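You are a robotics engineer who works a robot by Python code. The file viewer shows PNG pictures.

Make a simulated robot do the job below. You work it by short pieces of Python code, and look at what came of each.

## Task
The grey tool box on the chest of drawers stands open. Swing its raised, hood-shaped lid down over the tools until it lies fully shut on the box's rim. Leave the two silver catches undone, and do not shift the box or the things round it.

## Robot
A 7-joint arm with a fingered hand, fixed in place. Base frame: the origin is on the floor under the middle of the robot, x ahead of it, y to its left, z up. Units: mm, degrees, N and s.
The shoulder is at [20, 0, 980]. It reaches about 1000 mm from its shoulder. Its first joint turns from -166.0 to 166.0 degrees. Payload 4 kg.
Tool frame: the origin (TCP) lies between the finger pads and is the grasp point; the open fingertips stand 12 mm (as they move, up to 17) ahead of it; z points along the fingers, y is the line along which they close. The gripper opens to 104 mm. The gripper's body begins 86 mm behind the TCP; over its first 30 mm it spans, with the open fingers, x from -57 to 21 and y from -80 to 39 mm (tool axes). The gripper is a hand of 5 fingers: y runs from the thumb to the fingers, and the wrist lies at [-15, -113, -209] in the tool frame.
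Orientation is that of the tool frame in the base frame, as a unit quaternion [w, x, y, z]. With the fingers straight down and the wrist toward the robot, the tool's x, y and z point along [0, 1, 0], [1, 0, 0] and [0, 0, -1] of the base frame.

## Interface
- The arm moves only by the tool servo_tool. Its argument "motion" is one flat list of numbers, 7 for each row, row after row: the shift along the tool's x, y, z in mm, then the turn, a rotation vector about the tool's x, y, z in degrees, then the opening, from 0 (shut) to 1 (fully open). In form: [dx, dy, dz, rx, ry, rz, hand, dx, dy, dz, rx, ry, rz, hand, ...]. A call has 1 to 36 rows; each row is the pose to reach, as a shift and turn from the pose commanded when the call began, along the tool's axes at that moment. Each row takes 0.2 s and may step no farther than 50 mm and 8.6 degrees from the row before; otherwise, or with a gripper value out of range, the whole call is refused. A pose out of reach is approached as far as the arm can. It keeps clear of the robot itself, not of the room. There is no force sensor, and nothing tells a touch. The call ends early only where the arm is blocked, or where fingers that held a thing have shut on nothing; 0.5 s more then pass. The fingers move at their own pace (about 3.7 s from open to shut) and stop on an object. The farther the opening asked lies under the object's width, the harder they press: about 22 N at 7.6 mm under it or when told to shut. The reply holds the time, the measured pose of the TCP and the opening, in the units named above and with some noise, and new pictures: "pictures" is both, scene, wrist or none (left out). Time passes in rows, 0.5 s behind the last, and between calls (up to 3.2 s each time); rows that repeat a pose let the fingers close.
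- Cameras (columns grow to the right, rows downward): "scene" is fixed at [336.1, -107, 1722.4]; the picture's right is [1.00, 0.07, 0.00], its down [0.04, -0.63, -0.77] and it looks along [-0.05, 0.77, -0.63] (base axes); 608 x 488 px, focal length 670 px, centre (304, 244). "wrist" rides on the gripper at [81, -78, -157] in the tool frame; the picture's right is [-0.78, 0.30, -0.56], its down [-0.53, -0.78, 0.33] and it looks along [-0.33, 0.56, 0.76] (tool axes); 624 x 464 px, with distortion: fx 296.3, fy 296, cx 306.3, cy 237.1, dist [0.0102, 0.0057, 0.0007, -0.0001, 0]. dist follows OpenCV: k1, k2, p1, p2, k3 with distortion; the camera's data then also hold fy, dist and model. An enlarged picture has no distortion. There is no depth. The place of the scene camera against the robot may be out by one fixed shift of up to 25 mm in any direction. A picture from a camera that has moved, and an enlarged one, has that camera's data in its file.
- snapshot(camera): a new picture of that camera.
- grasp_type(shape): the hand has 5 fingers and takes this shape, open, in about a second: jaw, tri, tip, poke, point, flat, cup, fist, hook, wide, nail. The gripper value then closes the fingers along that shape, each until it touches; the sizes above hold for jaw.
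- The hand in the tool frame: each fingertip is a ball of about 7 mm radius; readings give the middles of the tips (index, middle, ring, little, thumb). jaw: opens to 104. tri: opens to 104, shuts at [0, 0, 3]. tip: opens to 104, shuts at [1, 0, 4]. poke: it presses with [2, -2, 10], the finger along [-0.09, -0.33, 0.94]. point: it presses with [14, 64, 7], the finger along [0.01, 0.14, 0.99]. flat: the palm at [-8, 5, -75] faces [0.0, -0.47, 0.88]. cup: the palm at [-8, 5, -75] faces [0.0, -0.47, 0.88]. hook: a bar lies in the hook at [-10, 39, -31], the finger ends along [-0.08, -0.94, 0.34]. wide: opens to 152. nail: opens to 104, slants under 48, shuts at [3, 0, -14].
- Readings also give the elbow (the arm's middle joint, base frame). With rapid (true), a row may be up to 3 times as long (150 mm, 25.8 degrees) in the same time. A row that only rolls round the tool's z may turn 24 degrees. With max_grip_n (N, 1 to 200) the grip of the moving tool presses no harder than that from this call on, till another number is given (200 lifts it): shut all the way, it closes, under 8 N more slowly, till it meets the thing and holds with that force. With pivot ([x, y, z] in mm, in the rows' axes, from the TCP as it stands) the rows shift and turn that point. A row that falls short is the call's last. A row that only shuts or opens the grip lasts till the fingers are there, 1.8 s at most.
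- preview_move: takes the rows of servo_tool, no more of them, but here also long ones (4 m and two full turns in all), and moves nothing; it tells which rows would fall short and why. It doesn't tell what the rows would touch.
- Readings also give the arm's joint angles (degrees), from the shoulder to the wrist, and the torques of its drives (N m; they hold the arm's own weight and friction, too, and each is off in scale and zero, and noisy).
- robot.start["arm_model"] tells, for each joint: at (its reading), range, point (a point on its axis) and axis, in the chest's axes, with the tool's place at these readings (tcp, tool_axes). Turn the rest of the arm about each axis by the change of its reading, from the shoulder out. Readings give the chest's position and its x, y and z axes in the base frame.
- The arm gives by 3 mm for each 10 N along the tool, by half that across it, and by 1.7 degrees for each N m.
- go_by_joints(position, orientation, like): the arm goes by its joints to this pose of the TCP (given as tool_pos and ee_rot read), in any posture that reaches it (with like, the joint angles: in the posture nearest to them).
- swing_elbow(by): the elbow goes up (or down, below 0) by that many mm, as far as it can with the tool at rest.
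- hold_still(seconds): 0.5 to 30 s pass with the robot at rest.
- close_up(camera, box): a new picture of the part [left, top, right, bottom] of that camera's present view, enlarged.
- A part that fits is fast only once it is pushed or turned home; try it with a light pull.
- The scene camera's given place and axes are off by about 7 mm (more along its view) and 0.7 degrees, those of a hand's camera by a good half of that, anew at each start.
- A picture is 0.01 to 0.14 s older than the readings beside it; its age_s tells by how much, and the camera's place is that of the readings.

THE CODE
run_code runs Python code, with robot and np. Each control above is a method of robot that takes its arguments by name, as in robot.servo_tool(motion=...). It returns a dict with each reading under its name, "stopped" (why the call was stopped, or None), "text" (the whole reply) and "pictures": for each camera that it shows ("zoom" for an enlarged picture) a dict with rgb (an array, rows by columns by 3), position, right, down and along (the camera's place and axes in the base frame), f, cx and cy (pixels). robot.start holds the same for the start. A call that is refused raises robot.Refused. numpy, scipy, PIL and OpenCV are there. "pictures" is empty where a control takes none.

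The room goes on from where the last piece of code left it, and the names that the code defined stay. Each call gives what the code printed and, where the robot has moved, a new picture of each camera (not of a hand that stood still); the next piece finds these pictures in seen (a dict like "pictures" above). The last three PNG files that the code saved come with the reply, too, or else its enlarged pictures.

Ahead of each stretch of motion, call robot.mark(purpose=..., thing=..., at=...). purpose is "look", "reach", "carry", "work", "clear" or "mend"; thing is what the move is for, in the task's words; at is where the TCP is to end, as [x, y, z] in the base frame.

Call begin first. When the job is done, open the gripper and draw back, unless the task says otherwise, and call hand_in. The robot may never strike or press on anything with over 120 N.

Request:
begin()

```text
The code runs in /workdir/runs/start0.
time: 0.0
tool_pos: [-18.2, 353.3, 1239.8]
ee_rot: [-0.001, 0.706, 0.708, 0.0]
width: 103.4
shape: jaw
fingertips: [[5.9, 57.7, 3.0], [-11.2, 59.0, 3.6], [-27.6, 59.2, 0.1], [-43.7, 57.2, -18.5], [-0.8, -58.8, 1.2]]
joint angles: [-112.9, 0.1, 1.4, 76.3, -37.4, 115.2, 101.4]
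joint torques: [-0.37, -9.52, -0.19, -8.27, -0.94, 0.2, -0.18]
elbow: [21.2, 2.2, 1359.6]
chest position: [0.5, 0.1, 979.8]
chest axes: [[1.0, 0.0, 0.0], [0.0, 1.0, 0.0], [0.0, 0.0, 1.0]]
at 0 s; pictures: scene, wrist
```

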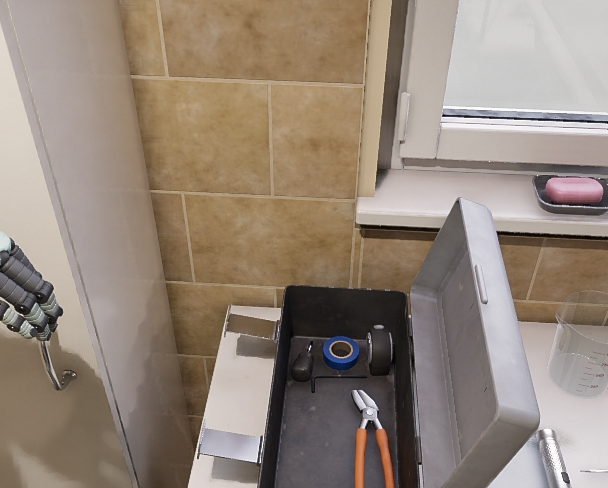

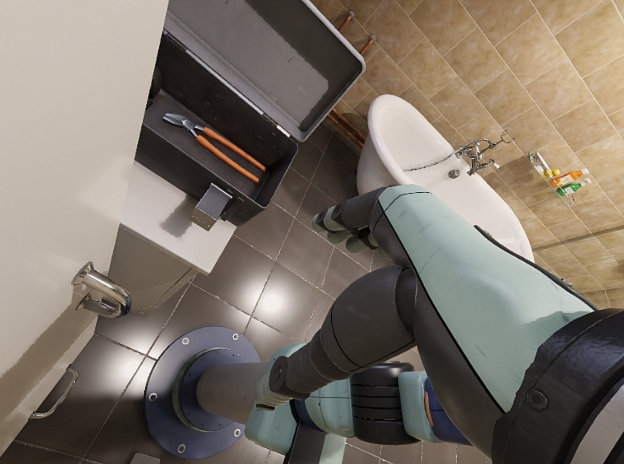

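```python
import numpy as np, json
from PIL import Image
s=robot.start
for k,v in s.items():
    if k not in('pictures',): print(k,v)
for c,p in s['pictures'].items():
    print(c,{k:v for k,v in p.items() if k!='rgb'})
    Image.fromarray(p['rgb']).resize((p['rgb'].shape[1]*2,p['rgb'].shape[0]*2),Image.LANCZOS).save(c+'0.png')
```

```text
stopped None
text time: 0.0
tool_pos: [-18.2, 353.3, 1239.8]
ee_rot: [-0.001, 0.706, 0.708, 0.0]
width: 103.4
shape: jaw
fingertips: [[5.9, 57.7, 3.0], [-11.2, 59.0, 3.6], [-27.6, 59.2, 0.1], [-43.7, 57.2, -18.5], [-0.8, -58.8, 1.2]]
joint angles: [-112.9, 0.1, 1.4, 76.3, -37.4, 115.2, 101.4]
joint torques: [-0.37, -9.52, -0.19, -8.27, -0.94, 0.2, -0.18]
elbow: [21.2, 2.2, 1359.6]
chest position: [0.5, 0.1, 979.8]
chest axes: [[1.0, 0.0, 0.0], [0.0, 1.0, 0.0], [0.0, 0.0, 1.0]]
time 0.0
tool_pos [-18.2, 353.3, 1239.8]
ee_rot [-0.001, 0.706, 0.708, 0.0]
width 103.4
shape jaw
fingertips [[5.9, 57.7, 3.0], [-11.2, 59.0, 3.6], [-27.6, 59.2, 0.1], [-43.7, 57.2, -18.5], [-0.8, -58.8, 1.2]]
joint angles [-112.9, 0.1, 1.4, 76.3, -37.4, 115.2, 101.4]
joint torques [-0.37, -9.52, -0.19, -8.27, -0.94, 0.2, -0.18]
elbow [21.2, 2.2, 1359.6]
chest position [0.5, 0.1, 979.8]
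chest axes [[1.0, 0.0, 0.0], [0.0, 1.0, 0.0], [0.0, 0.0, 1.0]]
arm_model {'at': [-112.93, 0.13, 1.36, 76.28, -37.37, 115.16, 101.36], 'range': [[-164.0, 164.0], [-84.0, 118.0], [-147.0, 147.0], [2.0, 152.0], [-164.0, 164.0], [-115.0, 115.0], [-172.0, 172.0]], 'point': [[20.0, 0.0, -190.0], [20.0, 0.0, 0.0], [19.9, 0.2, 114.0], [19.7, 0.8, 380.0], [-29.0, 108.5, 408.6], [-132.3, 337.5, 469.3], [-90.2, 337.7, 413.3]], 'axis': [[0.0, 0.0, -1.0], [-0.921, -0.3896, 0.0], [-0.0009, 0.0021, 1.0], [-0.9115, -0.4113, 0.0001], [-0.3998, 0.886, 0.2349], [-0.7831, -0.197, -0.5899], [0.6011, 0.0032, -0.7991]], 'slides': [False, False, False, False, False, False, False], 'tcp': [-19.0, 353.2, 260.0], 'tool_axes': [[-0.0019, 1.0, 0.0025], [1.0, 0.0019, -0.0008], [-0.0008, 0.0025, -1.0]]}
scene {'position': array([ 336.1, -107. , 1722.4]), 'right': array([0.9977, 0.0675, 0.    ]), 'down': array([ 0.0427, -0.6313, -0.7744]), 'along': array([-0.0522,  0.7726, -0.6327]), 'f': 670.4, 'cx': 304.0, 'cy': 244.0, 'age_s': 0.044}
wrist {'position': array([ -96.2,  434.5, 1395.9]), 'right': array([ 0.2988, -0.7775,  0.5535]), 'down': array([-0.7751, -0.5361, -0.3346]), 'along': array([ 0.5568, -0.329 , -0.7627]), 'f': 296.3, 'cx': 306.3, 'cy': 237.1, 'fy': 296.0, 'dist': array([ 0.0102,  0.0057,  0.0007, -0.0001,  0.    ]), 'model': 'radial', 'age_s': 0.035}
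at 0 s; pictures: scene0.png, wrist0.png
```

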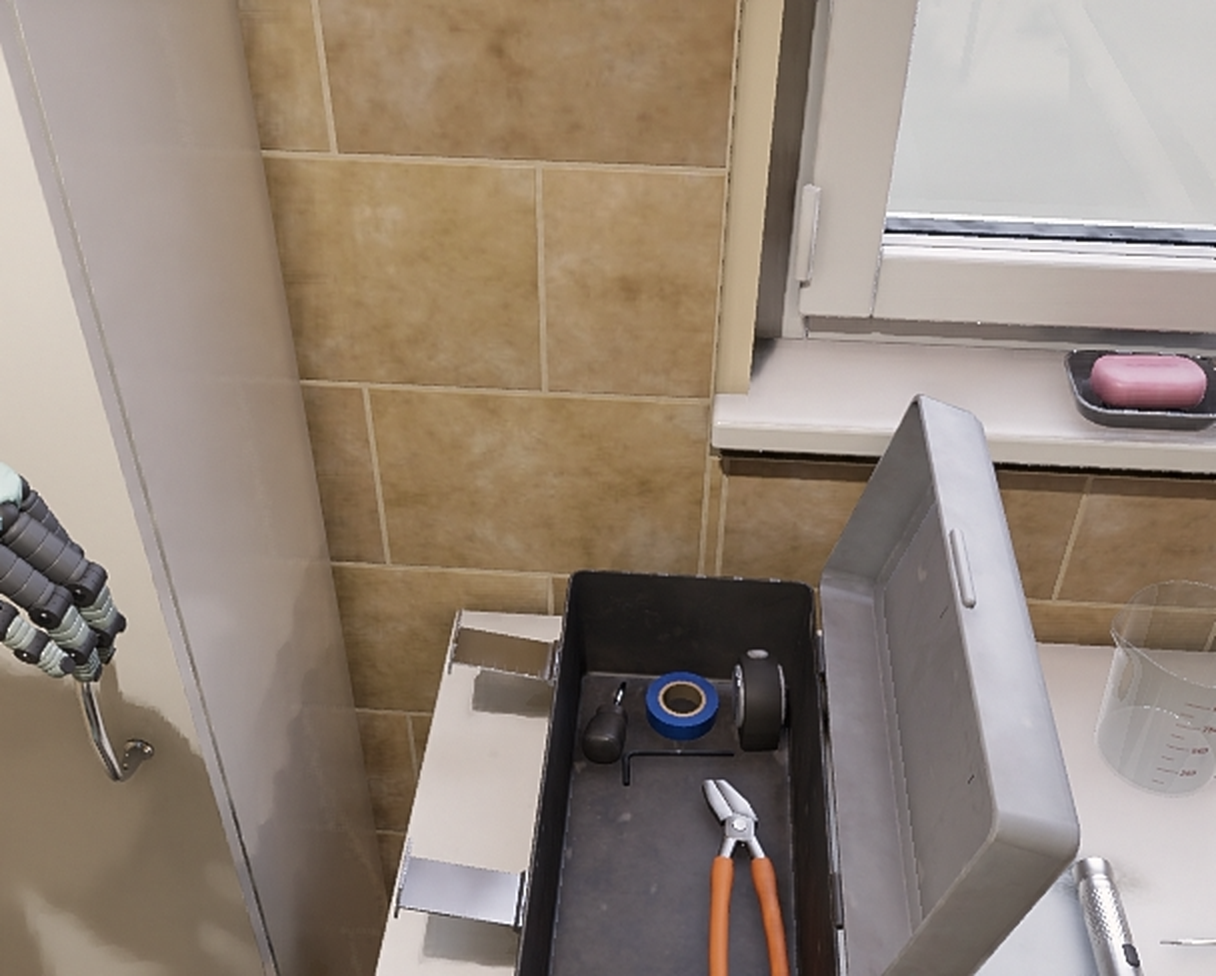

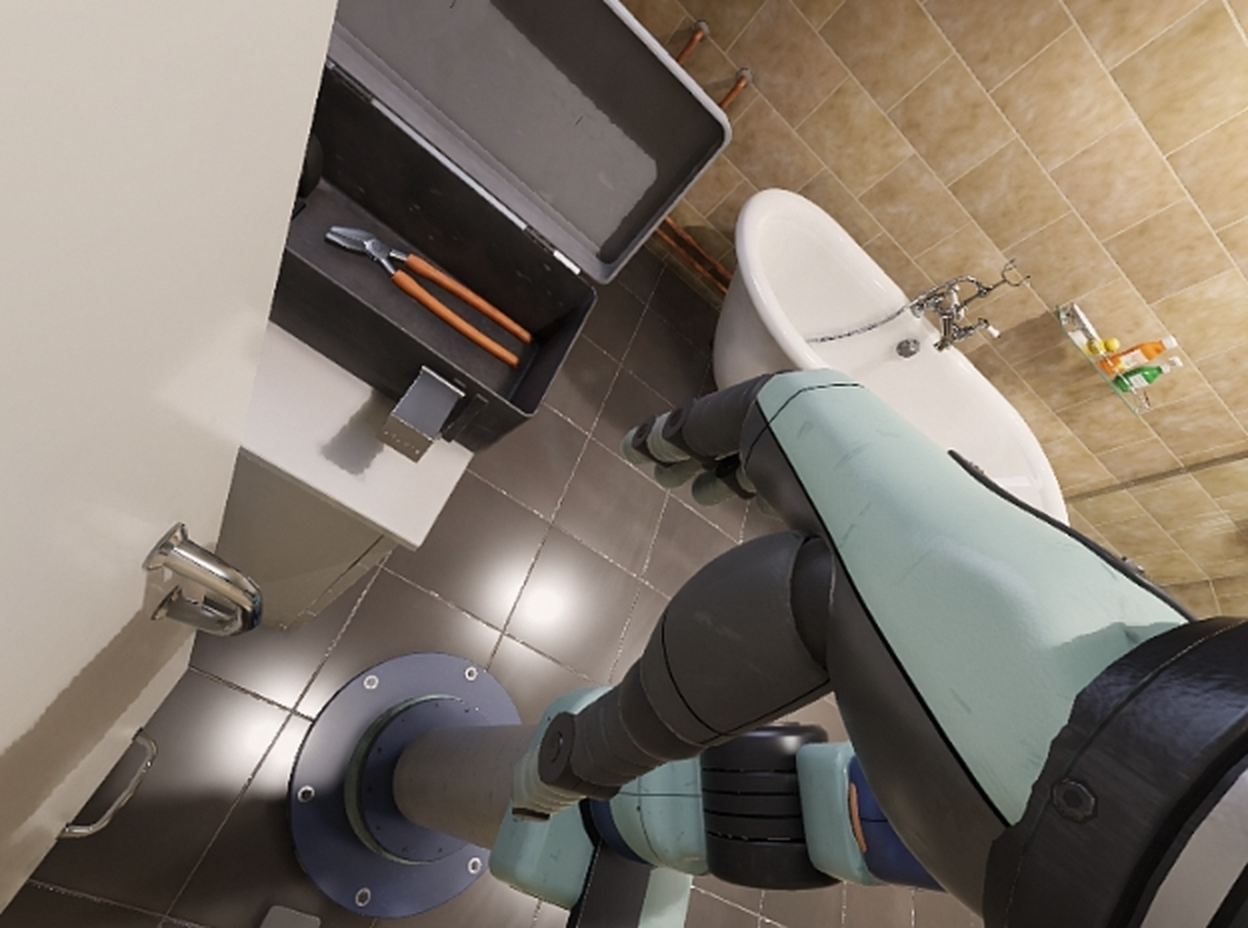

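```python
Z={}
def cu(name,cam,box):
    r=robot.close_up(camera=cam,box=box)
    p=r['pictures']['zoom']; Z[name]=p
    Image.fromarray(p['rgb']).save(name+'.png')
    print(name,p['rgb'].shape,{k:v for k,v in p.items() if k!='rgb'})
    return p
cu('s1','scene',[380,180,608,488])
cu('w1','wrist',[120,0,400,280])
cu('s2','scene',[180,270,440,488])
```

```text
s1 (488, 608, 3) {'position': array([ 336.1, -107. , 1722.4]), 'right': array([0.9977, 0.0675, 0.    ]), 'down': array([ 0.0427, -0.6313, -0.7744]), 'along': array([-0.0522,  0.7726, -0.6327]), 'f': 1062.2, 'cx': 126.3, 'cy': 101.4, 'age_s': 0.044}
w1 (458, 624, 3) {'position': array([ -96.2,  434.5, 1395.9]), 'right': array([ 0.2988, -0.7775,  0.5535]), 'down': array([-0.7751, -0.5361, -0.3346]), 'along': array([ 0.5568, -0.329 , -0.7627]), 'f': 487.8, 'cx': 387.4, 'cy': 387.7, 'age_s': 0.035}
s2 (488, 608, 3) {'position': array([ 336.1, -107. , 1722.4]), 'right': array([0.9977, 0.0675, 0.    ]), 'down': array([ 0.0427, -0.6313, -0.7744]), 'along': array([-0.0522,  0.7726, -0.6327]), 'f': 1500.7, 'cx': 290.6, 'cy': -58.2, 'age_s': 0.044}
at 0 s; pictures: s1.png, w1.png, s2.png
```

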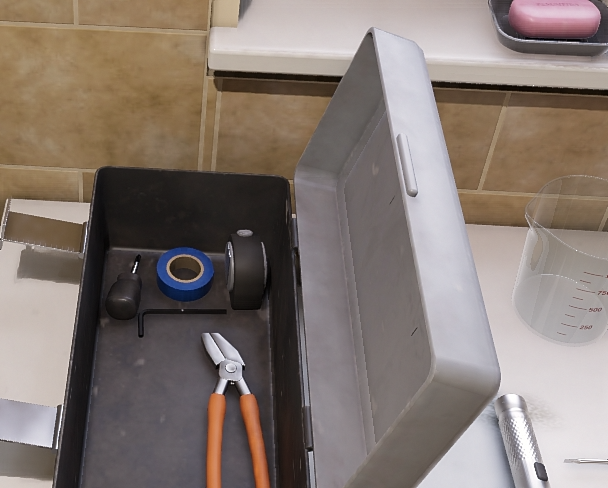

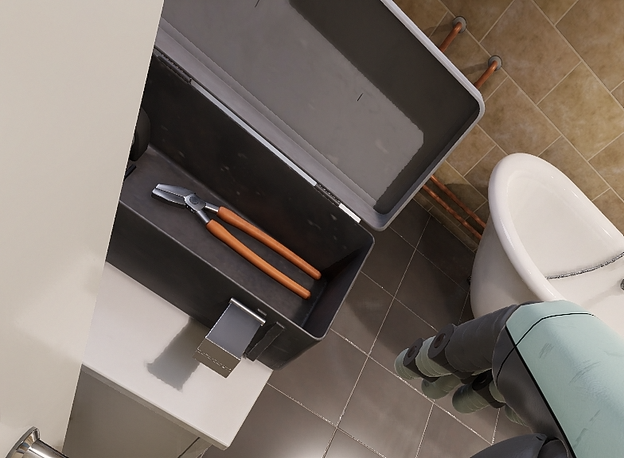

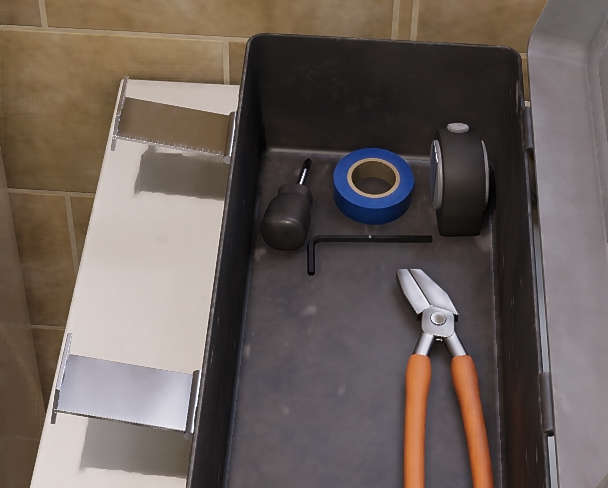

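```python
cu('w2','wrist',[250,20,380,160])
cu('w3','wrist',[150,100,290,240])
cu('s3','scene',[400,370,560,488])
```

```text
w2 (458, 624, 3) {'position': array([ -96.2,  434.5, 1395.9]), 'right': array([ 0.2988, -0.7775,  0.5535]), 'down': array([-0.7751, -0.5361, -0.3346]), 'along': array([ 0.5568, -0.329 , -0.7627]), 'f': 977.0, 'cx': 283.2, 'cy': 712.6, 'age_s': 0.035}
w3 (458, 624, 3) {'position': array([ -96.2,  434.5, 1395.9]), 'right': array([ 0.2988, -0.7775,  0.5535]), 'down': array([-0.7751, -0.5361, -0.3346]), 'along': array([ 0.5568, -0.329 , -0.7627]), 'f': 970.7, 'cx': 593.7, 'cy': 449.0, 'age_s': 0.035}
s3 (488, 608, 3) {'position': array([ 336.1, -107. , 1722.4]), 'right': array([0.9977, 0.0675, 0.    ]), 'down': array([ 0.0427, -0.6313, -0.7744]), 'along': array([-0.0522,  0.7726, -0.6327]), 'f': 2547.5, 'cx': -364.8, 'cy': -439.2, 'age_s': 0.044}
at 0 s; pictures: w2.png, w3.png, s3.png
```

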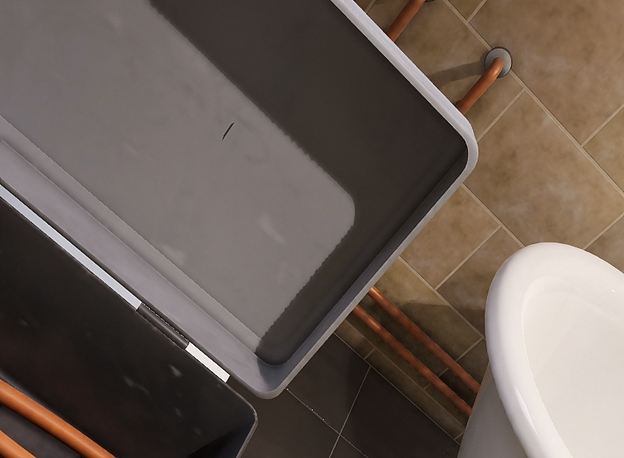

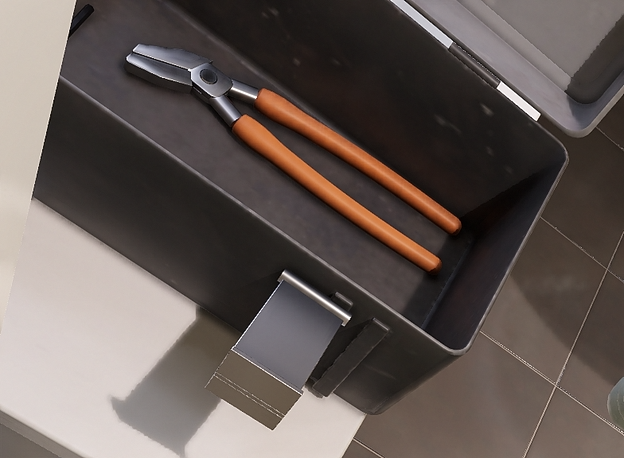

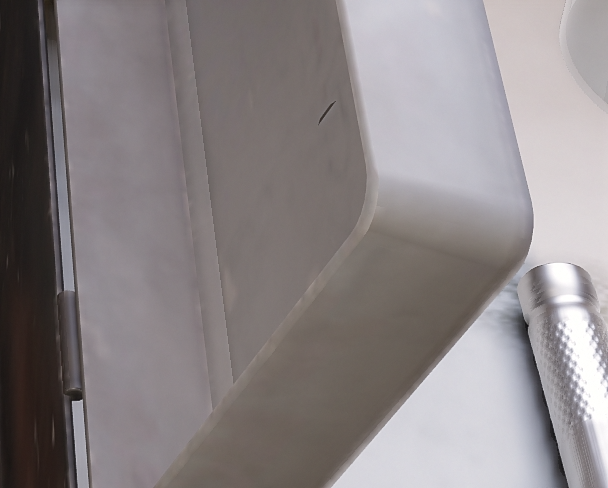

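```python
import cv2
np.set_printoptions(precision=1,suppress=True)
Z['S']=s['pictures']['scene'];Z['W']=s['pictures']['wrist']
def ray(p,uv):
    if isinstance(p,str):p=Z[p]
    if 'dist' in p and p['dist'] is not None:
        K=np.array([[p['f'],0,p['cx']],[0,p.get('fy',p['f']),p['cy']],[0,0,1]])
        x,y=cv2.undistortPoints(np.array([[uv]],float),K,np.array(p['dist']))[0,0]
    else:
        x=(uv[0]-p['cx'])/p['f'];y=(uv[1]-p['cy'])/p['f']
    d=np.array(p['along'])+x*np.array(p['right'])+y*np.array(p['down'])
    return np.array(p['position'],float),d/np.linalg.norm(d)
def tri(*obs):
    A=np.zeros((3,3));b=np.zeros(3);R=[]
    for p,uv in obs:
        o,d=ray(p,uv);M=np.eye(3)-np.outer(d,d);A+=M;b+=M@o;R.append((o,M))
    X=np.linalg.solve(A,b)
    return X,[M@(X-o) for o,M in R]
def onplane(p,uv,ax,val):
    o,d=ray(p,uv);return o+d*(val-o[ax])/d[ax]
def proj(p,X):
    if isinstance(p,str):p=Z[p]
    X=np.atleast_2d(X)-p['position']
    x=X@p['right']/(X@p['along']);y=X@p['down']/(X@p['along'])
    if 'dist' in p and p['dist'] is not None:
        k1,k2,p1,p2,k3=p['dist'];r2=x*x+y*y
        x,y=x*(1+k1*r2+k2*r2*r2)+2*p1*x*y+p2*(r2+2*x*x),y*(1+k1*r2+k2*r2*r2)+p1*(r2+2*y*y)+2*p2*x*y
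    return np.c_[x*p['f']+p['cx'],y*p.get('fy',p['f'])+p['cy']]
pairs={'scratch':(('s3',(327,113)),('w2',(228,131))),
'pivot':(('s2',(438,319)),('w3',(208,75))),
'pl tip':(('s2',(409,270)),('w3',(132,53))),
'hinge near end':(('s3',(74,396)),('w2',(186,345))),
'hinge far end':(('s3',(67,293)),('w2',(141,307))),
'lid rim corner':(('s3',(372,205)),('w2',(474,152))),
'catch pin near':(('s2',(191,434)),('w3',(348,320))),
'catch pin far':(('s2',(197,372)),('w3',(282,275))),
'catch bend near':(('s2',(56,411)),('w3',(301,392))),
'catch bend far':(('s2',(69,355)),('w3',(233,348))),
'handle L':(('s2',(420,356)),('w3',(240,125))),
'handle R':(('s2',(461,358)),('w3',(260,97))),
}
for k,v in pairs.items(): print(k,*tri(*v))
```

```text
scratch [ 532.7  458.2 1025.4] [array([-1.3, -2.4, -2.3]), array([1.3, 2.4, 2.3])]
pivot [395.9 560.6 828.5] [array([-1.2, -1.8, -1.4]), array([1.2, 1.8, 1.4])]
pl tip [374.5 603.5 826.9] [array([-1.5, -2.4, -2. ]), array([1.5, 2.4, 2. ])]
hinge near end [453.3 403.1 934.3] [array([-1.4, -2. , -1.5]), array([1.4, 2. , 1.5])]
hinge far end [452.4 441.8 937.1] [array([-1.9, -2.9, -2.3]), array([1.9, 2.9, 2.3])]
lid rim corner [ 509.6  338.  1134.2] [array([-1.3, -2.3, -2.2]), array([1.3, 2.3, 2.2])]
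catch pin near [238.  402.9 910.3] [array([-2.6, -3. , -1.6]), array([2.6, 3. , 1.6])]
catch pin far [237.1 446.5 911.6] [array([-2.3, -2.7, -1.6]), array([2.3, 2.7, 1.6])]
catch bend near [161.7 401.8 936. ] [array([0.8, 0.9, 0.4]), array([-0.8, -0.9, -0.4])]
catch bend far [162.2 441.4 936.1] [array([0.7, 0.8, 0.4]), array([-0.7, -0.8, -0.4])]
handle L [381.7 527.8 825.2] [array([-2.6, -3.7, -2.8]), array([2.6, 3.7, 2.8])]
handle R [411.1 528.5 826.4] [array([-1.9, -2.8, -2.2]), array([1.9, 2.8, 2.2])]
at 0 s; pictures: none, as the robot has not moved
```

```python
from scipy.spatial.transform import Rotation as Rot
def Rq(q): return Rot.from_quat([q[1],q[2],q[3],q[0]]).as_matrix()
R0=Rq(s['ee_rot']);P0=np.array(s['tool_pos'])
tips=P0+np.array(s['fingertips'])@R0.T
print(tips);print(proj('S',tips))
p=cu('s4','scene',[0,270,100,370])
print(proj('s4',tips))
im=p['rgb'].copy()
for u in proj('s4',tips): cv2.circle(im,tuple(int(a) for a in u),int(7*p['f']/680),(255,0,0),1)
Image.fromarray(im).save('s4.png')
print('far rim L',onplane('s2',(248,36),2,936),'far rim R',onplane('s2',(521,50),2,936))
print('near rim L',onplane('w3',(464,356),2,936),'near rim R',onplane('w3',(571,152),2,936))
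print('rim L',onplane('s2',(187,486),2,936),onplane('w3',(60,77),2,936))
print('far hinge',onplane('s2',(528,108),2,936),onplane('s2',(530,150),2,936))
print('lid far top',onplane('s1',(372,27),2,1134), 'near',onplane('s3',(372,205),2,1134))
for y in (335,340,345): print('lid back near',onplane('s3',(531,245),1,y))
print('lid near low', onplane('w2',(272,397),1,338))
print('tab',onplane('s1',(400,135),2,1140),onplane('s1',(414,194),2,1140))
print('top corner',onplane('W',(208,274),2,818),onplane('S',(229,305),2,818))
print('jug',onplane('S',(580,385),2,818),'torch',onplane('S',(546,432),2,830))
print('cab bottom',onplane('W',(95,333),2,0))
for uv in [(168,0),(135,160),(110,265)]: 
    print([onplane('W',uv,1,y) for y in (480,500)], ray('W',uv)[1]*100)
for uv in [(0,20),(135,487)]: 
    print( ray('S',uv)[1]*100,[onplane('S',uv,1,y) for y in (440,480,500)])
```

```text
[[  39.5  359.4 1236.7]
 [  40.8  342.3 1236.1]
 [  41.1  325.9 1239.6]
 [  39.1  309.7 1258.2]
 [ -77.   352.3 1238.7]]
[[ 44.5 311.7]
 [ 39.7 324.4]
 [ 32.8 334.1]
 [ 19.2 332.9]
 [-70.4 309.8]]
s4 (488, 608, 3) {'position': array([ 336.1, -107. , 1722.4]), 'right': array([1. , 0.1, 0. ]), 'down': array([ 0. , -0.6, -0.8]), 'along': array([-0.1,  0.8, -0.6]), 'f': 3271.5, 'cx': 1483.5, 'cy': -126.9, 'age_s': 0.044}
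[[ 216.9  203.7]
 [ 193.5  265.3]
 [ 159.9  312.6]
 [  93.7  307.1]
 [-343.5  194.1]]
far rim L [246.3 736.8 936. ] far rim R [454.9 735.3 936. ]
near rim L [241.7 335.2 936. ] near rim R [441.4 334.2 936. ]
rim L [245.2 357.  936. ] [241.6 583.4 936. ]
far hinge [456.9 673.8 936. ] [456.  632.3 936. ]
lid far top [ 514.7  739.7 1134. ] near [ 511.6  342.2 1134. ]
lid back near [ 554.8  335.  1129.6]
lid back near [ 557.3  340.  1122.9]
lid back near [ 559.7  345.  1116.1]
lid near low [431.8 338.  961.7]
tab [ 518.9  575.4 1140. ] [ 520.5  505.  1140. ]
top corner [115.3 353.7 818. ] [130.4 803.1 818. ]
jug [753.9 651.9 818. ] torch [672. 544. 830.]
cab bottom [ 11.1 488.3   0. ]
[array([   7.2,  480. , 1320.5]), array([  52.7,  500. , 1287.4])] [ 76.1  33.5 -55.5]
[array([   7.4,  480. , 1220.2]), array([  52.9,  500. , 1143. ])] [ 49.6  21.8 -84.1]
[array([  2.2, 480. , 999.5]), array([ 45.5, 500. , 825.3])] [ 23.9  11.1 -96.5]
[-45.2  83.  -32.6] [array([  38.2,  440. , 1507.7]), array([  16.5,  480. , 1492. ]), array([   5.6,  500. , 1484.2])]
[-26.4  48.2 -83.6] [array([ 36.8, 440. , 773.9]), array([ 14.9, 480. , 704.5]), array([  4. , 500. , 669.9])]
at 0 s; pictures: s4.png
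```

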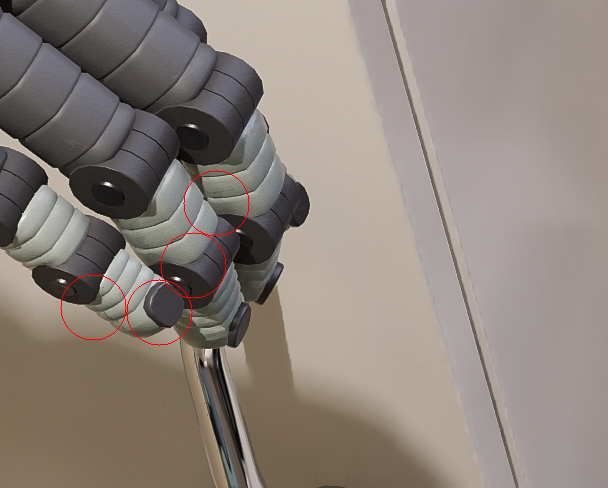

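```python
cu('s5','scene',[430,190,530,310])
am=s['arm_model'];q0=np.array(am['at']);AX=np.array(am['axis']);PT=np.array(am['point'])+[0,0,980];RG=np.array(am['range'])
T0=np.array(am['tcp'])+[0,0,980];RT0=np.array(am['tool_axes']).T
def fk(q):
    R=np.eye(3);t=np.zeros(3);pts=[]
    for i in range(7):
        pts.append(R@PT[i]+t)
        Ri=Rot.from_rotvec(AX[i]/np.linalg.norm(AX[i])*np.radians(q[i]-q0[i])).as_matrix()
        t=R@(PT[i]-Ri@PT[i])+t;R=R@Ri
    return R@T0+t,R@RT0,np.array(pts)
from scipy.optimize import least_squares
def ik(P,R,qi):
    def f(q):
        p,r,_=fk(q)
        return np.r_[p-P,300*Rot.from_matrix(r@R.T).as_rotvec(),0.02*(q-qi)]
    o=least_squares(f,np.clip(qi,RG[:,0]+.01,RG[:,1]-.01),bounds=(RG[:,0],RG[:,1]))
    return o.x,np.linalg.norm(o.fun[:6])
H=np.array([446,334,936.])
def lidaxes(th,yaw=0):
    t=np.radians(th);Y=Rot.from_euler('z',yaw,degrees=True).as_matrix()
    return Y@np.array([-np.cos(t),0,np.sin(t)]),Y@np.array([0,1.,0]),Y@np.array([np.sin(t),0,np.cos(t)]) # radial, along, normal(top)
def gpose(th,r=176,a=20,n=25,al=20,yaw=0,H_=None):
    er,ea,en=lidaxes(th,yaw);c,sn=np.cos(np.radians(al)),np.sin(np.radians(al))
    z=c*ea-sn*en;y=c*en+sn*ea;x=np.cross(y,z)
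    return (H if H_ is None else H_)+r*er+a*ea+n*en,np.c_[x,y,z]
from scipy.spatial.transform import Slerp
Pp,Rp=gpose(106,a=-70)
q=q0.copy();sl=Slerp([0,1],Rot.from_matrix([R0,Rp]))
for u in np.linspace(0,1,11):
    P=P0+(Pp-P0)*u;q,e=ik(P,sl(u).as_matrix(),q);pts=fk(q)[2];print(round(u,1),P,q,round(e,1),pts[3],pts[5])
for th in [106,90,75,60,45,30,15,0]:
    P,R=gpose(th);q,e=ik(P,R,q);pts=fk(q)[2];print(th,P,q,round(e,1),pts[3],pts[5])
```

```text
s5 (488, 608, 3) {'position': array([ 336.1, -107. , 1722.4]), 'right': array([1. , 0.1, 0. ]), 'down': array([ 0. , -0.6, -0.8]), 'along': array([-0.1,  0.8, -0.6]), 'f': 2726.2, 'cx': -411.7, 'cy': 219.6, 'age_s': 0.044}
0.0 [ -18.2  353.3 1239.8] [-113.9    0.1    0.2   76.4  -37.3  115.   101.2] 0.3 [  19.9    0.4 1360. ] [-131.2  337.6 1449. ]
0.1 [  35.5  344.4 1225.6] [-111.5   -9.7   -4.1   87.4  -36.7  102.2  102.1] 0.0 [  43.6  -59.6 1354.5] [ -67.2  294.9 1435.2]
0.2 [  89.1  335.4 1211.5] [-109.8  -18.7   -9.7   97.   -37.    89.4  101.9] 0.0 [  61.2 -114.5 1340. ] [  -2.9  252.5 1415.3]
0.3 [ 142.8  326.5 1197.3] [-108.6  -26.7  -16.8  105.   -37.9   76.8  100.8] 0.0 [  74.4 -161.7 1319.5] [  61.1  211.6 1389.7]
0.4 [ 196.5  317.6 1183.2] [-108.2  -33.6  -25.7  111.2  -39.2   64.2   98.7] 0.0 [  85.9 -200.  1296.3] [ 124.5  172.9 1358.7]
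0.5 [ 250.2  308.6 1169. ] [-109.5  -39.8  -36.4  115.5  -40.7   52.2   95.7] 0.0 [ 101.4 -229.3 1271.9] [ 187.1  137.4 1322.7]
0.6 [ 303.8  299.7 1154.9] [-113.1  -46.2  -48.4  117.6  -42.6   41.5   92.1] 0.0 [ 127.7 -252.3 1242.9] [ 248.7  105.8 1282.4]
0.7 [ 357.5  290.8 1140.7] [-118.2  -54.2  -59.8  117.3  -45.    33.2   87.9] 0.0 [ 165.9 -271.5 1202.2] [ 309.    78.7 1238.5]
0.8 [ 411.2  281.9 1126.6] [-123.6  -64.5  -68.2  114.5  -46.8   28.    82.7] 0.0 [ 209.7 -285.7 1143.7] [ 367.9   56.5 1191.7]
0.9 [ 464.9  272.9 1112.4] [-128.5  -76.7  -72.5  109.5  -47.4   26.1   76. ] 0.0 [ 250.4 -289.2 1067.6] [ 425.1   39.8 1143.1]
1.0 [ 518.5  264.  1098.3] [-132.   -84.   -77.1  102.6  -32.5   23.5   57.7] 0.0 [ 272.8 -280.9 1019.6] [ 480.7   28.6 1093.6]
106 [ 518.5  354.  1098.3] [-143.1  -77.8  -82.6   99.9  -32.7   13.3   61.5] 0.0 [ 317.1 -222.9 1060.4] [ 480.7  118.5 1093.6]
90 [ 471.  354. 1112.] [-140.2  -76.9  -80.7  107.8  -39.4    5.7   54.9] 0.0 [ 304.5 -236.7 1066. ] [ 435.9  118.6 1097. ]
75 [ 424.6  354.  1112.5] [-137.8  -75.9  -80.4  115.1  -45.8   -2.1   48.2] 0.0 [ 293.2 -247.4 1072.5] [ 394.6  118.5 1088.9]
60 [ 379.7  354.  1100.9] [-136.1  -74.6  -82.   122.   -52.2  -10.6   40.3] 0.0 [ 283.8 -254.3 1080.6] [ 356.8  118.5 1070.4]
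45 [ 339.2  354.  1078.1] [-135.4  -73.8  -85.6  128.   -58.5  -19.2   30. ] 0.0 [ 279.8 -256.3 1086. ] [ 325.   118.5 1042.7]
30 [ 306.1  354.  1045.7] [-136.1  -74.6  -91.1  132.4  -66.1  -26.5   17.8] 0.0 [ 284. -254. 1081.] [ 301.5  118.6 1007.8]
15 [ 282.5  354.  1005.7] [-137.8  -77.1  -98.1  134.6  -76.2  -31.7    5.4] 0.0 [ 294.3 -248.9 1064.8] [287.9 118.6 967.9]
0 [270. 354. 961.] [-139.8  -80.1 -106.   134.3  -88.5  -35.5   -5.4] 0.0 [ 305.9 -241.6 1045.5] [285.  118.6 925.9]
at 0 s; pictures: s5.png
```

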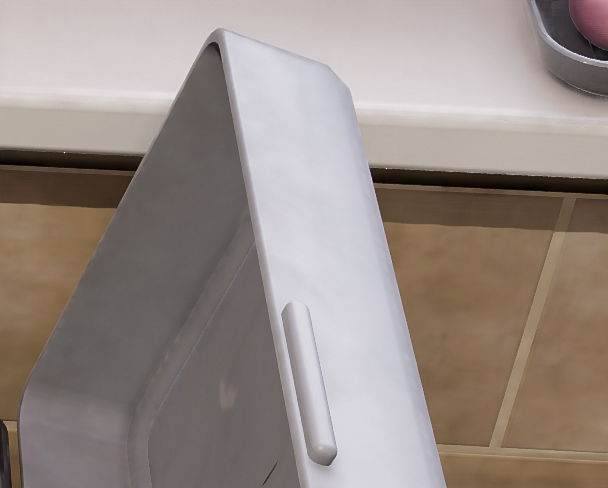

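```python
def rows_for(poses,Pc,Rc):
    out=[]
    for P,R,g in poses:
        out+=list(Rc.T@(P-Pc))+list(np.degrees(Rot.from_matrix(Rc.T@R).as_rotvec()))+[g]
    return [float(a) for a in out]
Pp,Rp=gpose(106,a=-75)
def bez(u,*C):
    C=[np.array(c,float) for c in C]
    while len(C)>1: C=[a+(b-a)*u for a,b in zip(C,C[1:])]
    return C[0]
sl=Slerp([0,1],Rot.from_matrix([R0,Rp]))
N=18
def ease(u): return 0.5*u+0.5*(3*u*u-2*u**3)
app=[(bez(ease(u),P0,[200,290,1230],[430,220,1130],Pp),sl(ease(u)).as_matrix(),1.0) for u in np.arange(1,N+1)/N]
r=robot.preview_move(motion=rows_for(app,P0,R0));print(r['text'])
sw=[(*gpose(th),0.6) for th in np.linspace(106,0,15)]
r=robot.preview_move(motion=rows_for(app+sw,P0,R0));print(r)
for P,R,g in app: print(P,P+R@[81,-78,-157],P+R@[6,74,11])
```

```text
every row is in reach
fingertips at the last pose, as now bent (base frame): [[571.0, 281.0, 1090.0], [567.0, 283.0, 1073.0], [563.0, 279.0, 1057.0], [564.0, 260.0, 1041.0], [464.0, 240.0, 1114.0]]
{'stopped': None, 'text': 'every row is in reach\nfingertips at the last pose, as now bent (base frame): [[263.0, 377.0, 1015.0], [280.0, 378.0, 1015.0], [297.0, 374.0, 1017.0], [312.0, 356.0, 1021.0], [269.0, 336.0, 905.0]]', 'every row is in reach': '', 'fingertips at the last pose, as now bent (base frame)': [[263.0, 377.0, 1015.0], [280.0, 378.0, 1015.0], [297.0, 374.0, 1017.0], [312.0, 356.0, 1021.0], [269.0, 336.0, 905.0]], 'pictures': {}}
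[   2.9  347.2 1238.6] [ -72.7  419.4 1400.9] [  76.7  354.1 1226.6]
[  29.5  339.4 1236.3] [ -42.9  400.9 1404.4] [ 103.   347.3 1223.4]
[  60.8  330.4 1232.6] [  -7.7  378.7 1406.6] [ 134.   339.5 1218.6]
[  96.1  320.2 1227.3] [  32.1  353.2 1406.5] [ 168.9  330.8 1212.2]
[ 134.4  309.4 1220.2] [  75.6  325.2 1403.5] [ 206.7  321.6 1204.1]
[ 174.9  298.3 1211.5] [ 121.8  295.4 1397.1] [ 246.6  312.4 1194.4]
[ 216.4  287.3 1201.1] [ 169.5  264.7 1387.1] [ 287.5  303.6 1183.3]
[ 258.1  277.  1189.6] [ 217.5  234.2 1373.5] [ 328.5  295.5 1171.3]
[ 298.8  267.8 1177.3] [ 264.6  204.8 1356.6] [ 368.5  288.5 1158.7]
[ 337.6  260.  1164.6] [ 309.7  177.5 1337. ] [ 406.6  283.1 1146.1]
[ 373.8  254.  1152.1] [ 351.9  153.2 1315.4] [ 442.1  279.3 1134. ]
[ 406.6  250.  1140.3] [ 390.2  132.6 1292.7] [ 474.2  277.4 1122.7]
[ 435.5  248.  1129.6] [ 424.   115.8 1269.9] [ 502.5  277.4 1112.7]
[ 460.2  247.9 1120.2] [ 453.1  103.1 1247.8] [ 526.6  279.  1104.3]
[ 480.7  249.5 1112.4] [ 477.2   94.3 1227.3] [ 546.6  282.1 1097.4]
[ 497.   252.2 1106.2] [ 496.5   88.7 1209.1] [ 562.5  286.  1092.2]
[ 509.5  255.6 1101.6] [ 511.3   85.8 1193.7] [ 574.7  290.4 1088.4]
[ 518.5  259.  1098.3] [ 522.    84.8 1181.6] [ 583.4  294.6 1085.9]
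at 0 s; pictures: scene, wrist
```

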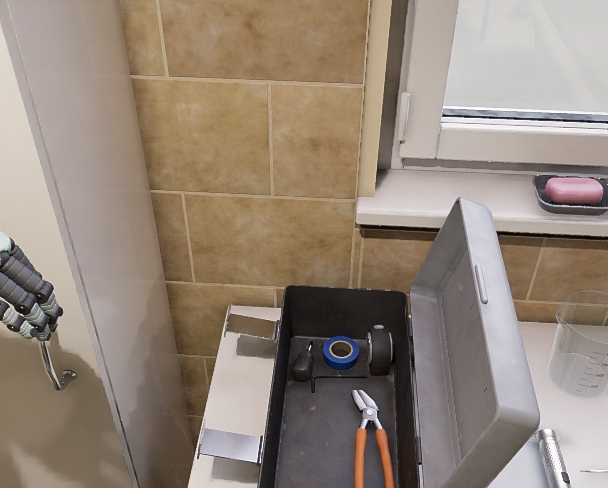

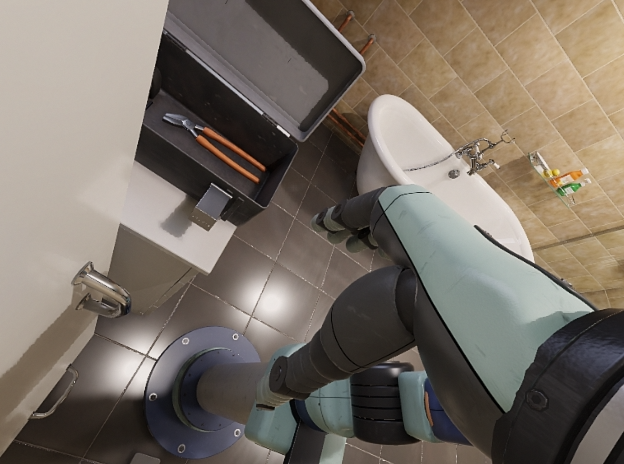

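```python
robot.mark(purpose='reach',thing='lid of the tool box',at=[float(a) for a in Pp])
cmd={'P':P0.copy(),'R':R0.copy()}
def go(poses,**kw):
    r=robot.servo_tool(motion=rows_for(poses,cmd['P'],cmd['R']),**kw)
    cmd['P'],cmd['R']=poses[-1][0].copy(),poses[-1][1].copy()
    print(r['text']);print('stopped',r['stopped'])
    print('err',np.array(r['tool_pos'])-cmd['P'],np.degrees(Rot.from_matrix(Rq(r['ee_rot'])@cmd['R'].T).as_rotvec()))
    return r
r1=go(app)
```

```text
time: 4.0
tool_pos: [518.6, 258.3, 1099.7]
ee_rot: [0.655, -0.458, -0.495, -0.342]
width: 103.4
shape: jaw
fingertips: [[5.9, 57.7, 3.0], [-11.2, 59.0, 3.6], [-27.6, 59.2, 0.1], [-43.7, 57.2, -18.5], [-0.8, -58.8, 1.2]]
joint angles: [-131.2, -82.6, -77.9, 102.3, -27.8, 23.9, 54.0]
joint torques: [-0.43, 19.87, 13.48, -1.8, 0.65, -0.55, -0.22]
elbow: [267.3, -285.3, 1027.7]
joints allow a turn about the tool's z of: [150.0, 0.0]
chest position: [0.5, 0.1, 979.8]
chest axes: [[1.0, 0.0, 0.0], [0.0, 1.0, 0.0], [0.0, 0.0, 1.0]]
stopped None
err [ 0.1 -0.7  1.4] [-0.2  0.1  0.4]
at 4 s; pictures: scene, wrist
```

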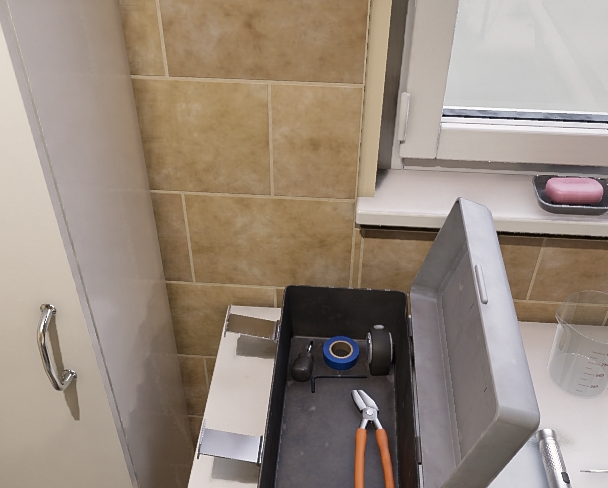

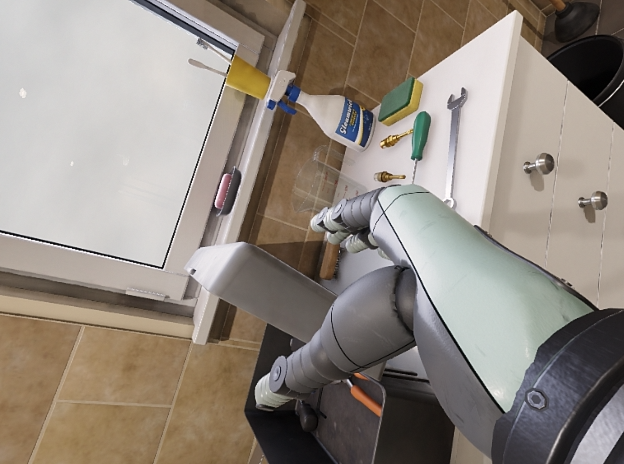

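```python
Z['W1']=seen['wrist']
cu('a1','wrist',[170,220,350,360])
cu('a2','wrist',[230,310,460,464])
cu('a3','wrist',[180,230,280,310])
```

```text
a1 (458, 624, 3) {'position': array([ 523.2,   85.5, 1183.6]), 'right': array([ 0.2, -0.4, -0.9]), 'down': array([-1. ,  0. , -0.3]), 'along': array([ 0.2,  0.9, -0.4]), 'f': 972.5, 'cx': 463.4, 'cy': 55.9, 'age_s': 0.038}
a2 (458, 624, 3) {'position': array([ 523.2,   85.5, 1183.6]), 'right': array([ 0.2, -0.4, -0.9]), 'down': array([-1. ,  0. , -0.3]), 'along': array([ 0.2,  0.9, -0.4]), 'f': 806.7, 'cx': 207.2, 'cy': -175.9, 'age_s': 0.038}
a3 (458, 624, 3) {'position': array([ 523.2,   85.5, 1183.6]), 'right': array([ 0.2, -0.4, -0.9]), 'down': array([-1. ,  0. , -0.3]), 'along': array([ 0.2,  0.9, -0.4]), 'f': 1698.3, 'cx': 748.5, 'cy': 40.8, 'age_s': 0.038}
at 4 s; pictures: a1.png, a2.png, a3.png
```

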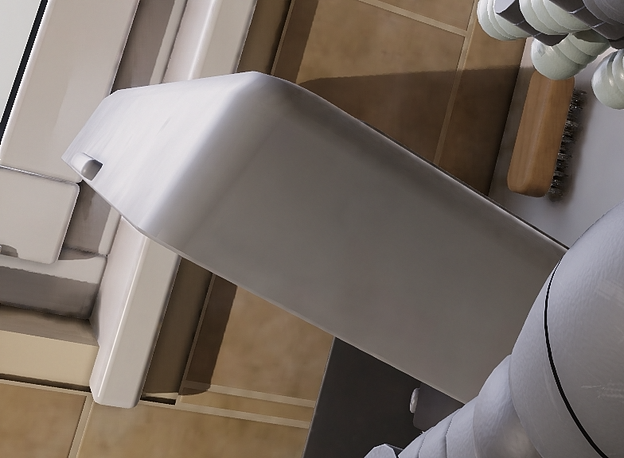

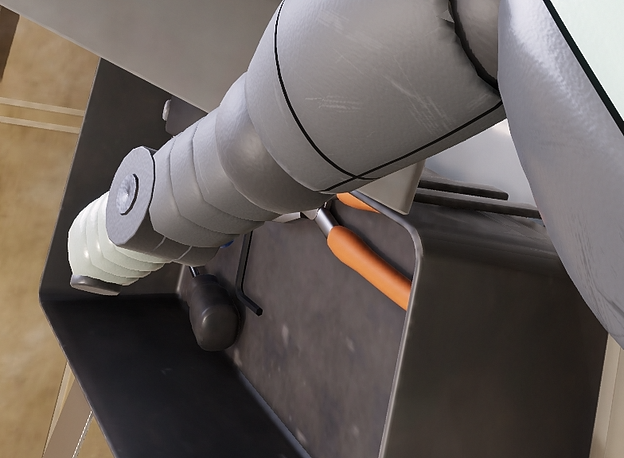

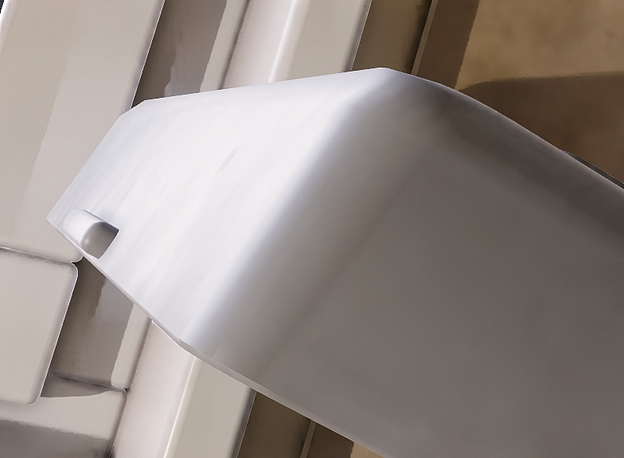

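```python
grp={'S':'s','s1':'s','s2':'s','s3':'s','s4':'s','s5':'s','W':'w0','w1':'w0','w2':'w0','w3':'w0','W1':'w1','a1':'w1','a2':'w1','a3':'w1'}
names=['xb','y0','zr','yaw','W','L','hx','hz','th']
def camc(n,x):
    p=dict(Z[n]);Rc=np.c_[p['right'],p['down'],p['along']]
    g=grp[n]
    c=x[9:15] if g=='s' else x[15:21]+x[21+6*int(g[1]):27+6*int(g[1])]
    p['position']=np.array(p['position'])+Rc@c[:3]
    Rn=Rc@Rot.from_rotvec(np.radians(c[3:])).as_matrix()
    p['right'],p['down'],p['along']=Rn.T
    return p
def B(x,u,v,w): # u toward +x from back face, v along, w up
    return x[:3]+Rot.from_euler('z',x[3],degrees=True).apply([u,v,w])
def Ld(x,u,v,w,th=None):
    t=np.radians(x[8] if th is None else th);du,dw=u-x[6],w-x[7]
    return B(x,x[6]+du*np.cos(t)+dw*np.sin(t),v,x[7]-du*np.sin(t)+dw*np.cos(t))
def lines(x,th=None):
    W,L=x[4],x[5]
    return {'bf':(B(x,-W,0,0),B(x,-W,L,0)),'bn':(B(x,-W,0,0),B(x,0,0,0)),'bfar':(B(x,-W,L,0),B(x,0,L,0)),'bb':(B(x,0,0,0),B(x,0,L,0)),
     'lf':(Ld(x,-W,0,0,th),Ld(x,-W,L,0,th)),'ln':(Ld(x,-W,0,0,th),Ld(x,0,0,0,th)),'lfar':(Ld(x,-W,L,0,th),Ld(x,0,L,0,th)),'lb':(Ld(x,0,0,0,th),Ld(x,0,L,0,th)),
     'h':(B(x,x[6],0,x[7]),B(x,x[6],L,x[7]))}
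LO=[('bf','s2',[(187,486),(247,45)]),('bf','w3',[(60,78),(450,354)]),('bf','a2',[(41,302),(113,455)]),
('bn','w3',[(471,345),(567,165)]),('bn','a2',[(423,258),(386,455)]),
('bfar','s2',[(262,33),(512,47)]),('bfar','a2',[(101,58),(40,288)]),
('bb','w2',[(0,196),(135,309),(225,382)]),('bb','s3',[(45,60),(77,487)]),
('ln','a1',[(180,254),(460,402)]),('ln','w2',[(468,178),(285,388)]),('ln','s3',[(352,253),(165,487)]),
('lf','w2',[(352,0),(465,116)]),('lf','s3',[(346,0),(377,165)]),('lf','s5',[(226,50),(308,487)]),('lf','a3',[(50,221),(180,343)]),
('lfar','s5',[(205,45),(25,385)]),('lb','w2',[(0,184),(135,297),(228,375)]),
('h','s3',[(68,300),(73,385)]),('h','w2',[(143,309),(183,343)]),('h','s2',[(528,112),(530,145)])]
PO=[pairs[k] for k in ('scratch','pivot','pl tip','hinge near end','hinge far end','catch bend near','catch bend far')]
PO+=[(('s2',(420,356)),('w3',(240,125)),('a2',(334,235))),(('s2',(311,272)),('a2',(259,312)),('w3',(88,10))),(('s5',(323,455)),('a3',(98,240)))]
FT=[(3,(143,308)),(2,(213,321)),(1,(248,274))]
def res(x):
    C={n:camc(n,x) for n in grp};Ls=lines(x);out=[]
    for ln,n,uvs in LO:
        a,b=Ls[ln];e=(b-a)/np.linalg.norm(b-a)
        for uv in uvs:
            o,d=ray(C[n],uv);nn=np.cross(d,e);out.append((a-o)@nn/np.linalg.norm(nn)/0.8)
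    for ob in PO:
        X,rs=tri(*[(C[n],uv) for n,uv in ob]);out+=list(np.ravel(rs)/1.0)
    for i,uv in FT:
        o,d=ray(C['s4'],uv);v=tips[i]-o;out+=list((v-d*(v@d))/1.5)
    out+=list(x[9:12]/12)+list(x[12:15]/0.6)+list(x[15:18]/3)+list(x[18:21]/0.35)
    for k in range((len(x)-21)//6): out+=list(x[21+6*k:24+6*k]/0.7)+list(x[24+6*k:27+6*k]/0.15)
    out.append(x[7]/3)
    return np.array(out)
x0=np.r_[443,334,936,0,202,402,5,0,106,np.zeros(24)]
o=least_squares(res,x0,loss='soft_l1');X=o.x
sd=np.sqrt(np.diag(np.linalg.inv(o.jac.T@o.jac)))
print({n:(round(a,1),round(b,1)) for n,a,b in zip(names,X,sd)});print(X[9:].reshape(-1,6));print(o.fun)
def overlay(n,x,th=None,D=52,fn=None):
    p=camc(n,x);im=p['rgb'].copy();Ls=list(lines(x,th).values())
    W,L=x[4],x[5]
    Ls+=[(Ld(x,-W,0,D,th),Ld(x,0,0,D,th)),(Ld(x,-W,0,D,th),Ld(x,-W,L,D,th)),(Ld(x,-W,0,0,th),Ld(x,-W,0,D,th)),(Ld(x,0,0,0,th),Ld(x,0,0,D,th))]
    for a,b in Ls:
        uv=proj(p,np.linspace(a,b,30));cv2.polylines(im,[np.round(uv*16).astype(np.int32)],False,(0,255,0),1,cv2.LINE_AA,4)
    Image.fromarray(im).save(fn or 'o_'+n+'.png')
for n in('a1','a2','s1'):overlay(n,X)
```

```text
{'xb': (np.float64(433.7), np.float64(3.4)), 'y0': (np.float64(335.6), np.float64(2.3)), 'zr': (np.float64(944.3), np.float64(1.8)), 'yaw': (np.float64(-0.5), np.float64(0.2)), 'W': (np.float64(205.0), np.float64(1.1)), 'L': (np.float64(397.1), np.float64(3.0)), 'hx': (np.float64(3.1), np.float64(0.4)), 'hz': (np.float64(0.8), np.float64(0.6)), 'th': (np.float64(105.7), np.float64(0.4))}
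[[-18.7   2.8  13.3   0.2   0.2   0. ]
 [ -0.4  11.7   0.5   0.9  -0.1  -0. ]
 [ -0.1   0.1   0.3   0.2   0.   -0.1]
 [  0.    0.1  -0.3  -0.   -0.    0.1]]
[ -2.8  -1.8   0.5   0.3  -0.7  -0.2  -0.8   0.8   0.5   0.5   0.9  -0.3
  -0.5   0.8   0.3   1.   -0.    0.2  -1.2  -0.1   0.1   2.3  -0.6   0.5
  -0.1  -4.1  -4.6  -0.3  -0.2   0.6   0.6   1.   -0.5   0.4   0.8  -0.3
  -0.    0.3   1.2   1.5   0.1   0.6   0.4   0.6  -0.   -0.1  -0.1   0.
   0.1   0.1  -0.1  -0.1  -0.1   0.1   0.1   0.1  -0.6  -0.9  -0.8   0.6
   0.9   0.8   0.1   0.2   0.1  -0.1  -0.2  -0.1  -0.5  -0.8  -0.6   0.5
   0.8   0.6   1.4   1.6   0.7  -1.4  -1.6  -0.7   1.1   1.4   0.7  -1.1
  -1.4  -0.7  -0.5  -1.9  -1.4   1.5   2.4   1.7  -1.   -0.5  -0.3  14.1
   9.9   7.5   4.8  14.1  17.7 -18.9 -24.  -25.2  -0.2  -0.   -0.1   0.2
   0.    0.1   0.4  -0.7  -0.9  -0.2  -0.2  -0.1  -0.4  -0.2   0.1  -1.6
   0.2   1.1   0.4   0.4   0.   -0.1   3.9   0.2   2.6  -0.1  -0.1  -0.1
   0.1   0.4   1.    0.1  -0.8   0.    0.1  -0.4  -0.3  -0.1   0.8   0.3]
at 4 s; pictures: o_a1.png, o_a2.png, o_s1.png
```

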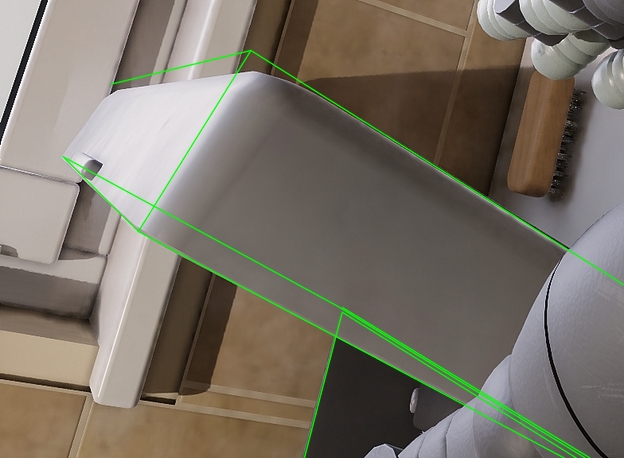

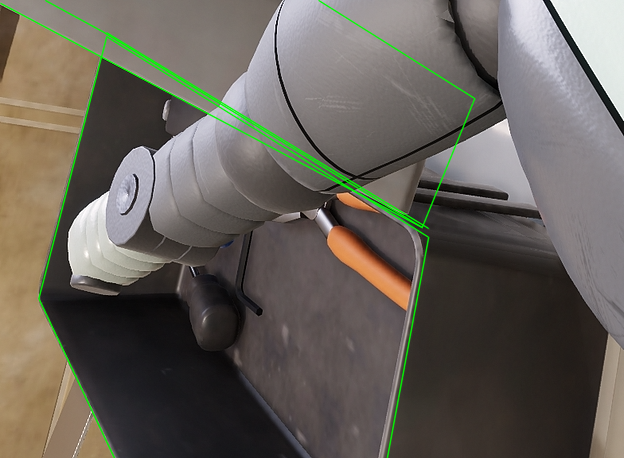

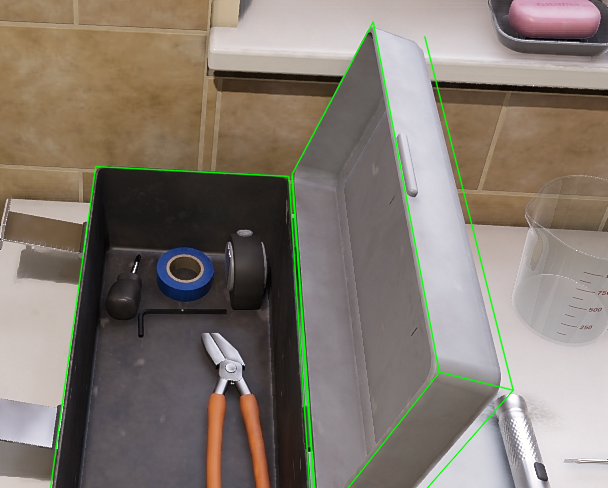

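```python
def tipsof(r): return np.array(r['tool_pos'])+np.array(r['fingertips'])@Rq(r['ee_rot']).T
t1=tipsof(r1)
for n,bx in (('a4',[295,180,395,270]),('a5',[230,350,330,430])):
    p=cu(n,'wrist',bx);grp[n]='w1';im=p['rgb'].copy()
    for pp,col in((p,(255,0,0)),(camc(n,X),(0,255,0))):
        for t,u in zip(t1,proj(pp,t1)):
            cv2.circle(im,tuple(int(a) for a in u),int(7*p['f']/((t-pp['position'])@pp['along'])),col,1)
    print(proj(p,t1))
    Image.fromarray(im).save(n+'.png')
cu('a6','wrist',[330,345,430,425]);grp['a6']='w1'
```

```text
a4 (458, 624, 3) {'position': array([ 523.2,   85.5, 1183.6]), 'right': array([ 0.2, -0.4, -0.9]), 'down': array([-1. ,  0. , -0.3]), 'along': array([ 0.2,  0.9, -0.4]), 'f': 1507.8, 'cx': 115.3, 'cy': 290.7, 'age_s': 0.038}
[[ 183.5  210.1]
 [ 269.6  267.6]
 [ 363.9  316.3]
 [ 526.7  344.2]
 [ -58.7 1072.6]]
a5 (458, 624, 3) {'position': array([ 523.2,   85.5, 1183.6]), 'right': array([ 0.2, -0.4, -0.9]), 'down': array([-1. ,  0. , -0.3]), 'along': array([ 0.2,  0.9, -0.4]), 'f': 1715.8, 'cx': 463.6, 'cy': -652.6, 'age_s': 0.038}
[[ 541.2 -744.3]
 [ 639.2 -678.9]
 [ 746.5 -623.4]
 [ 931.8 -591.7]
 [ 265.6  237.1]]
a6 (458, 624, 3) {'position': array([ 523.2,   85.5, 1183.6]), 'right': array([ 0.2, -0.4, -0.9]), 'down': array([-1. ,  0. , -0.3]), 'along': array([ 0.2,  0.9, -0.4]), 'f': 1710.5, 'cx': -111.7, 'cy': -620.7, 'age_s': 0.038}
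at 4 s; pictures: a4.png, a5.png, a6.png
```

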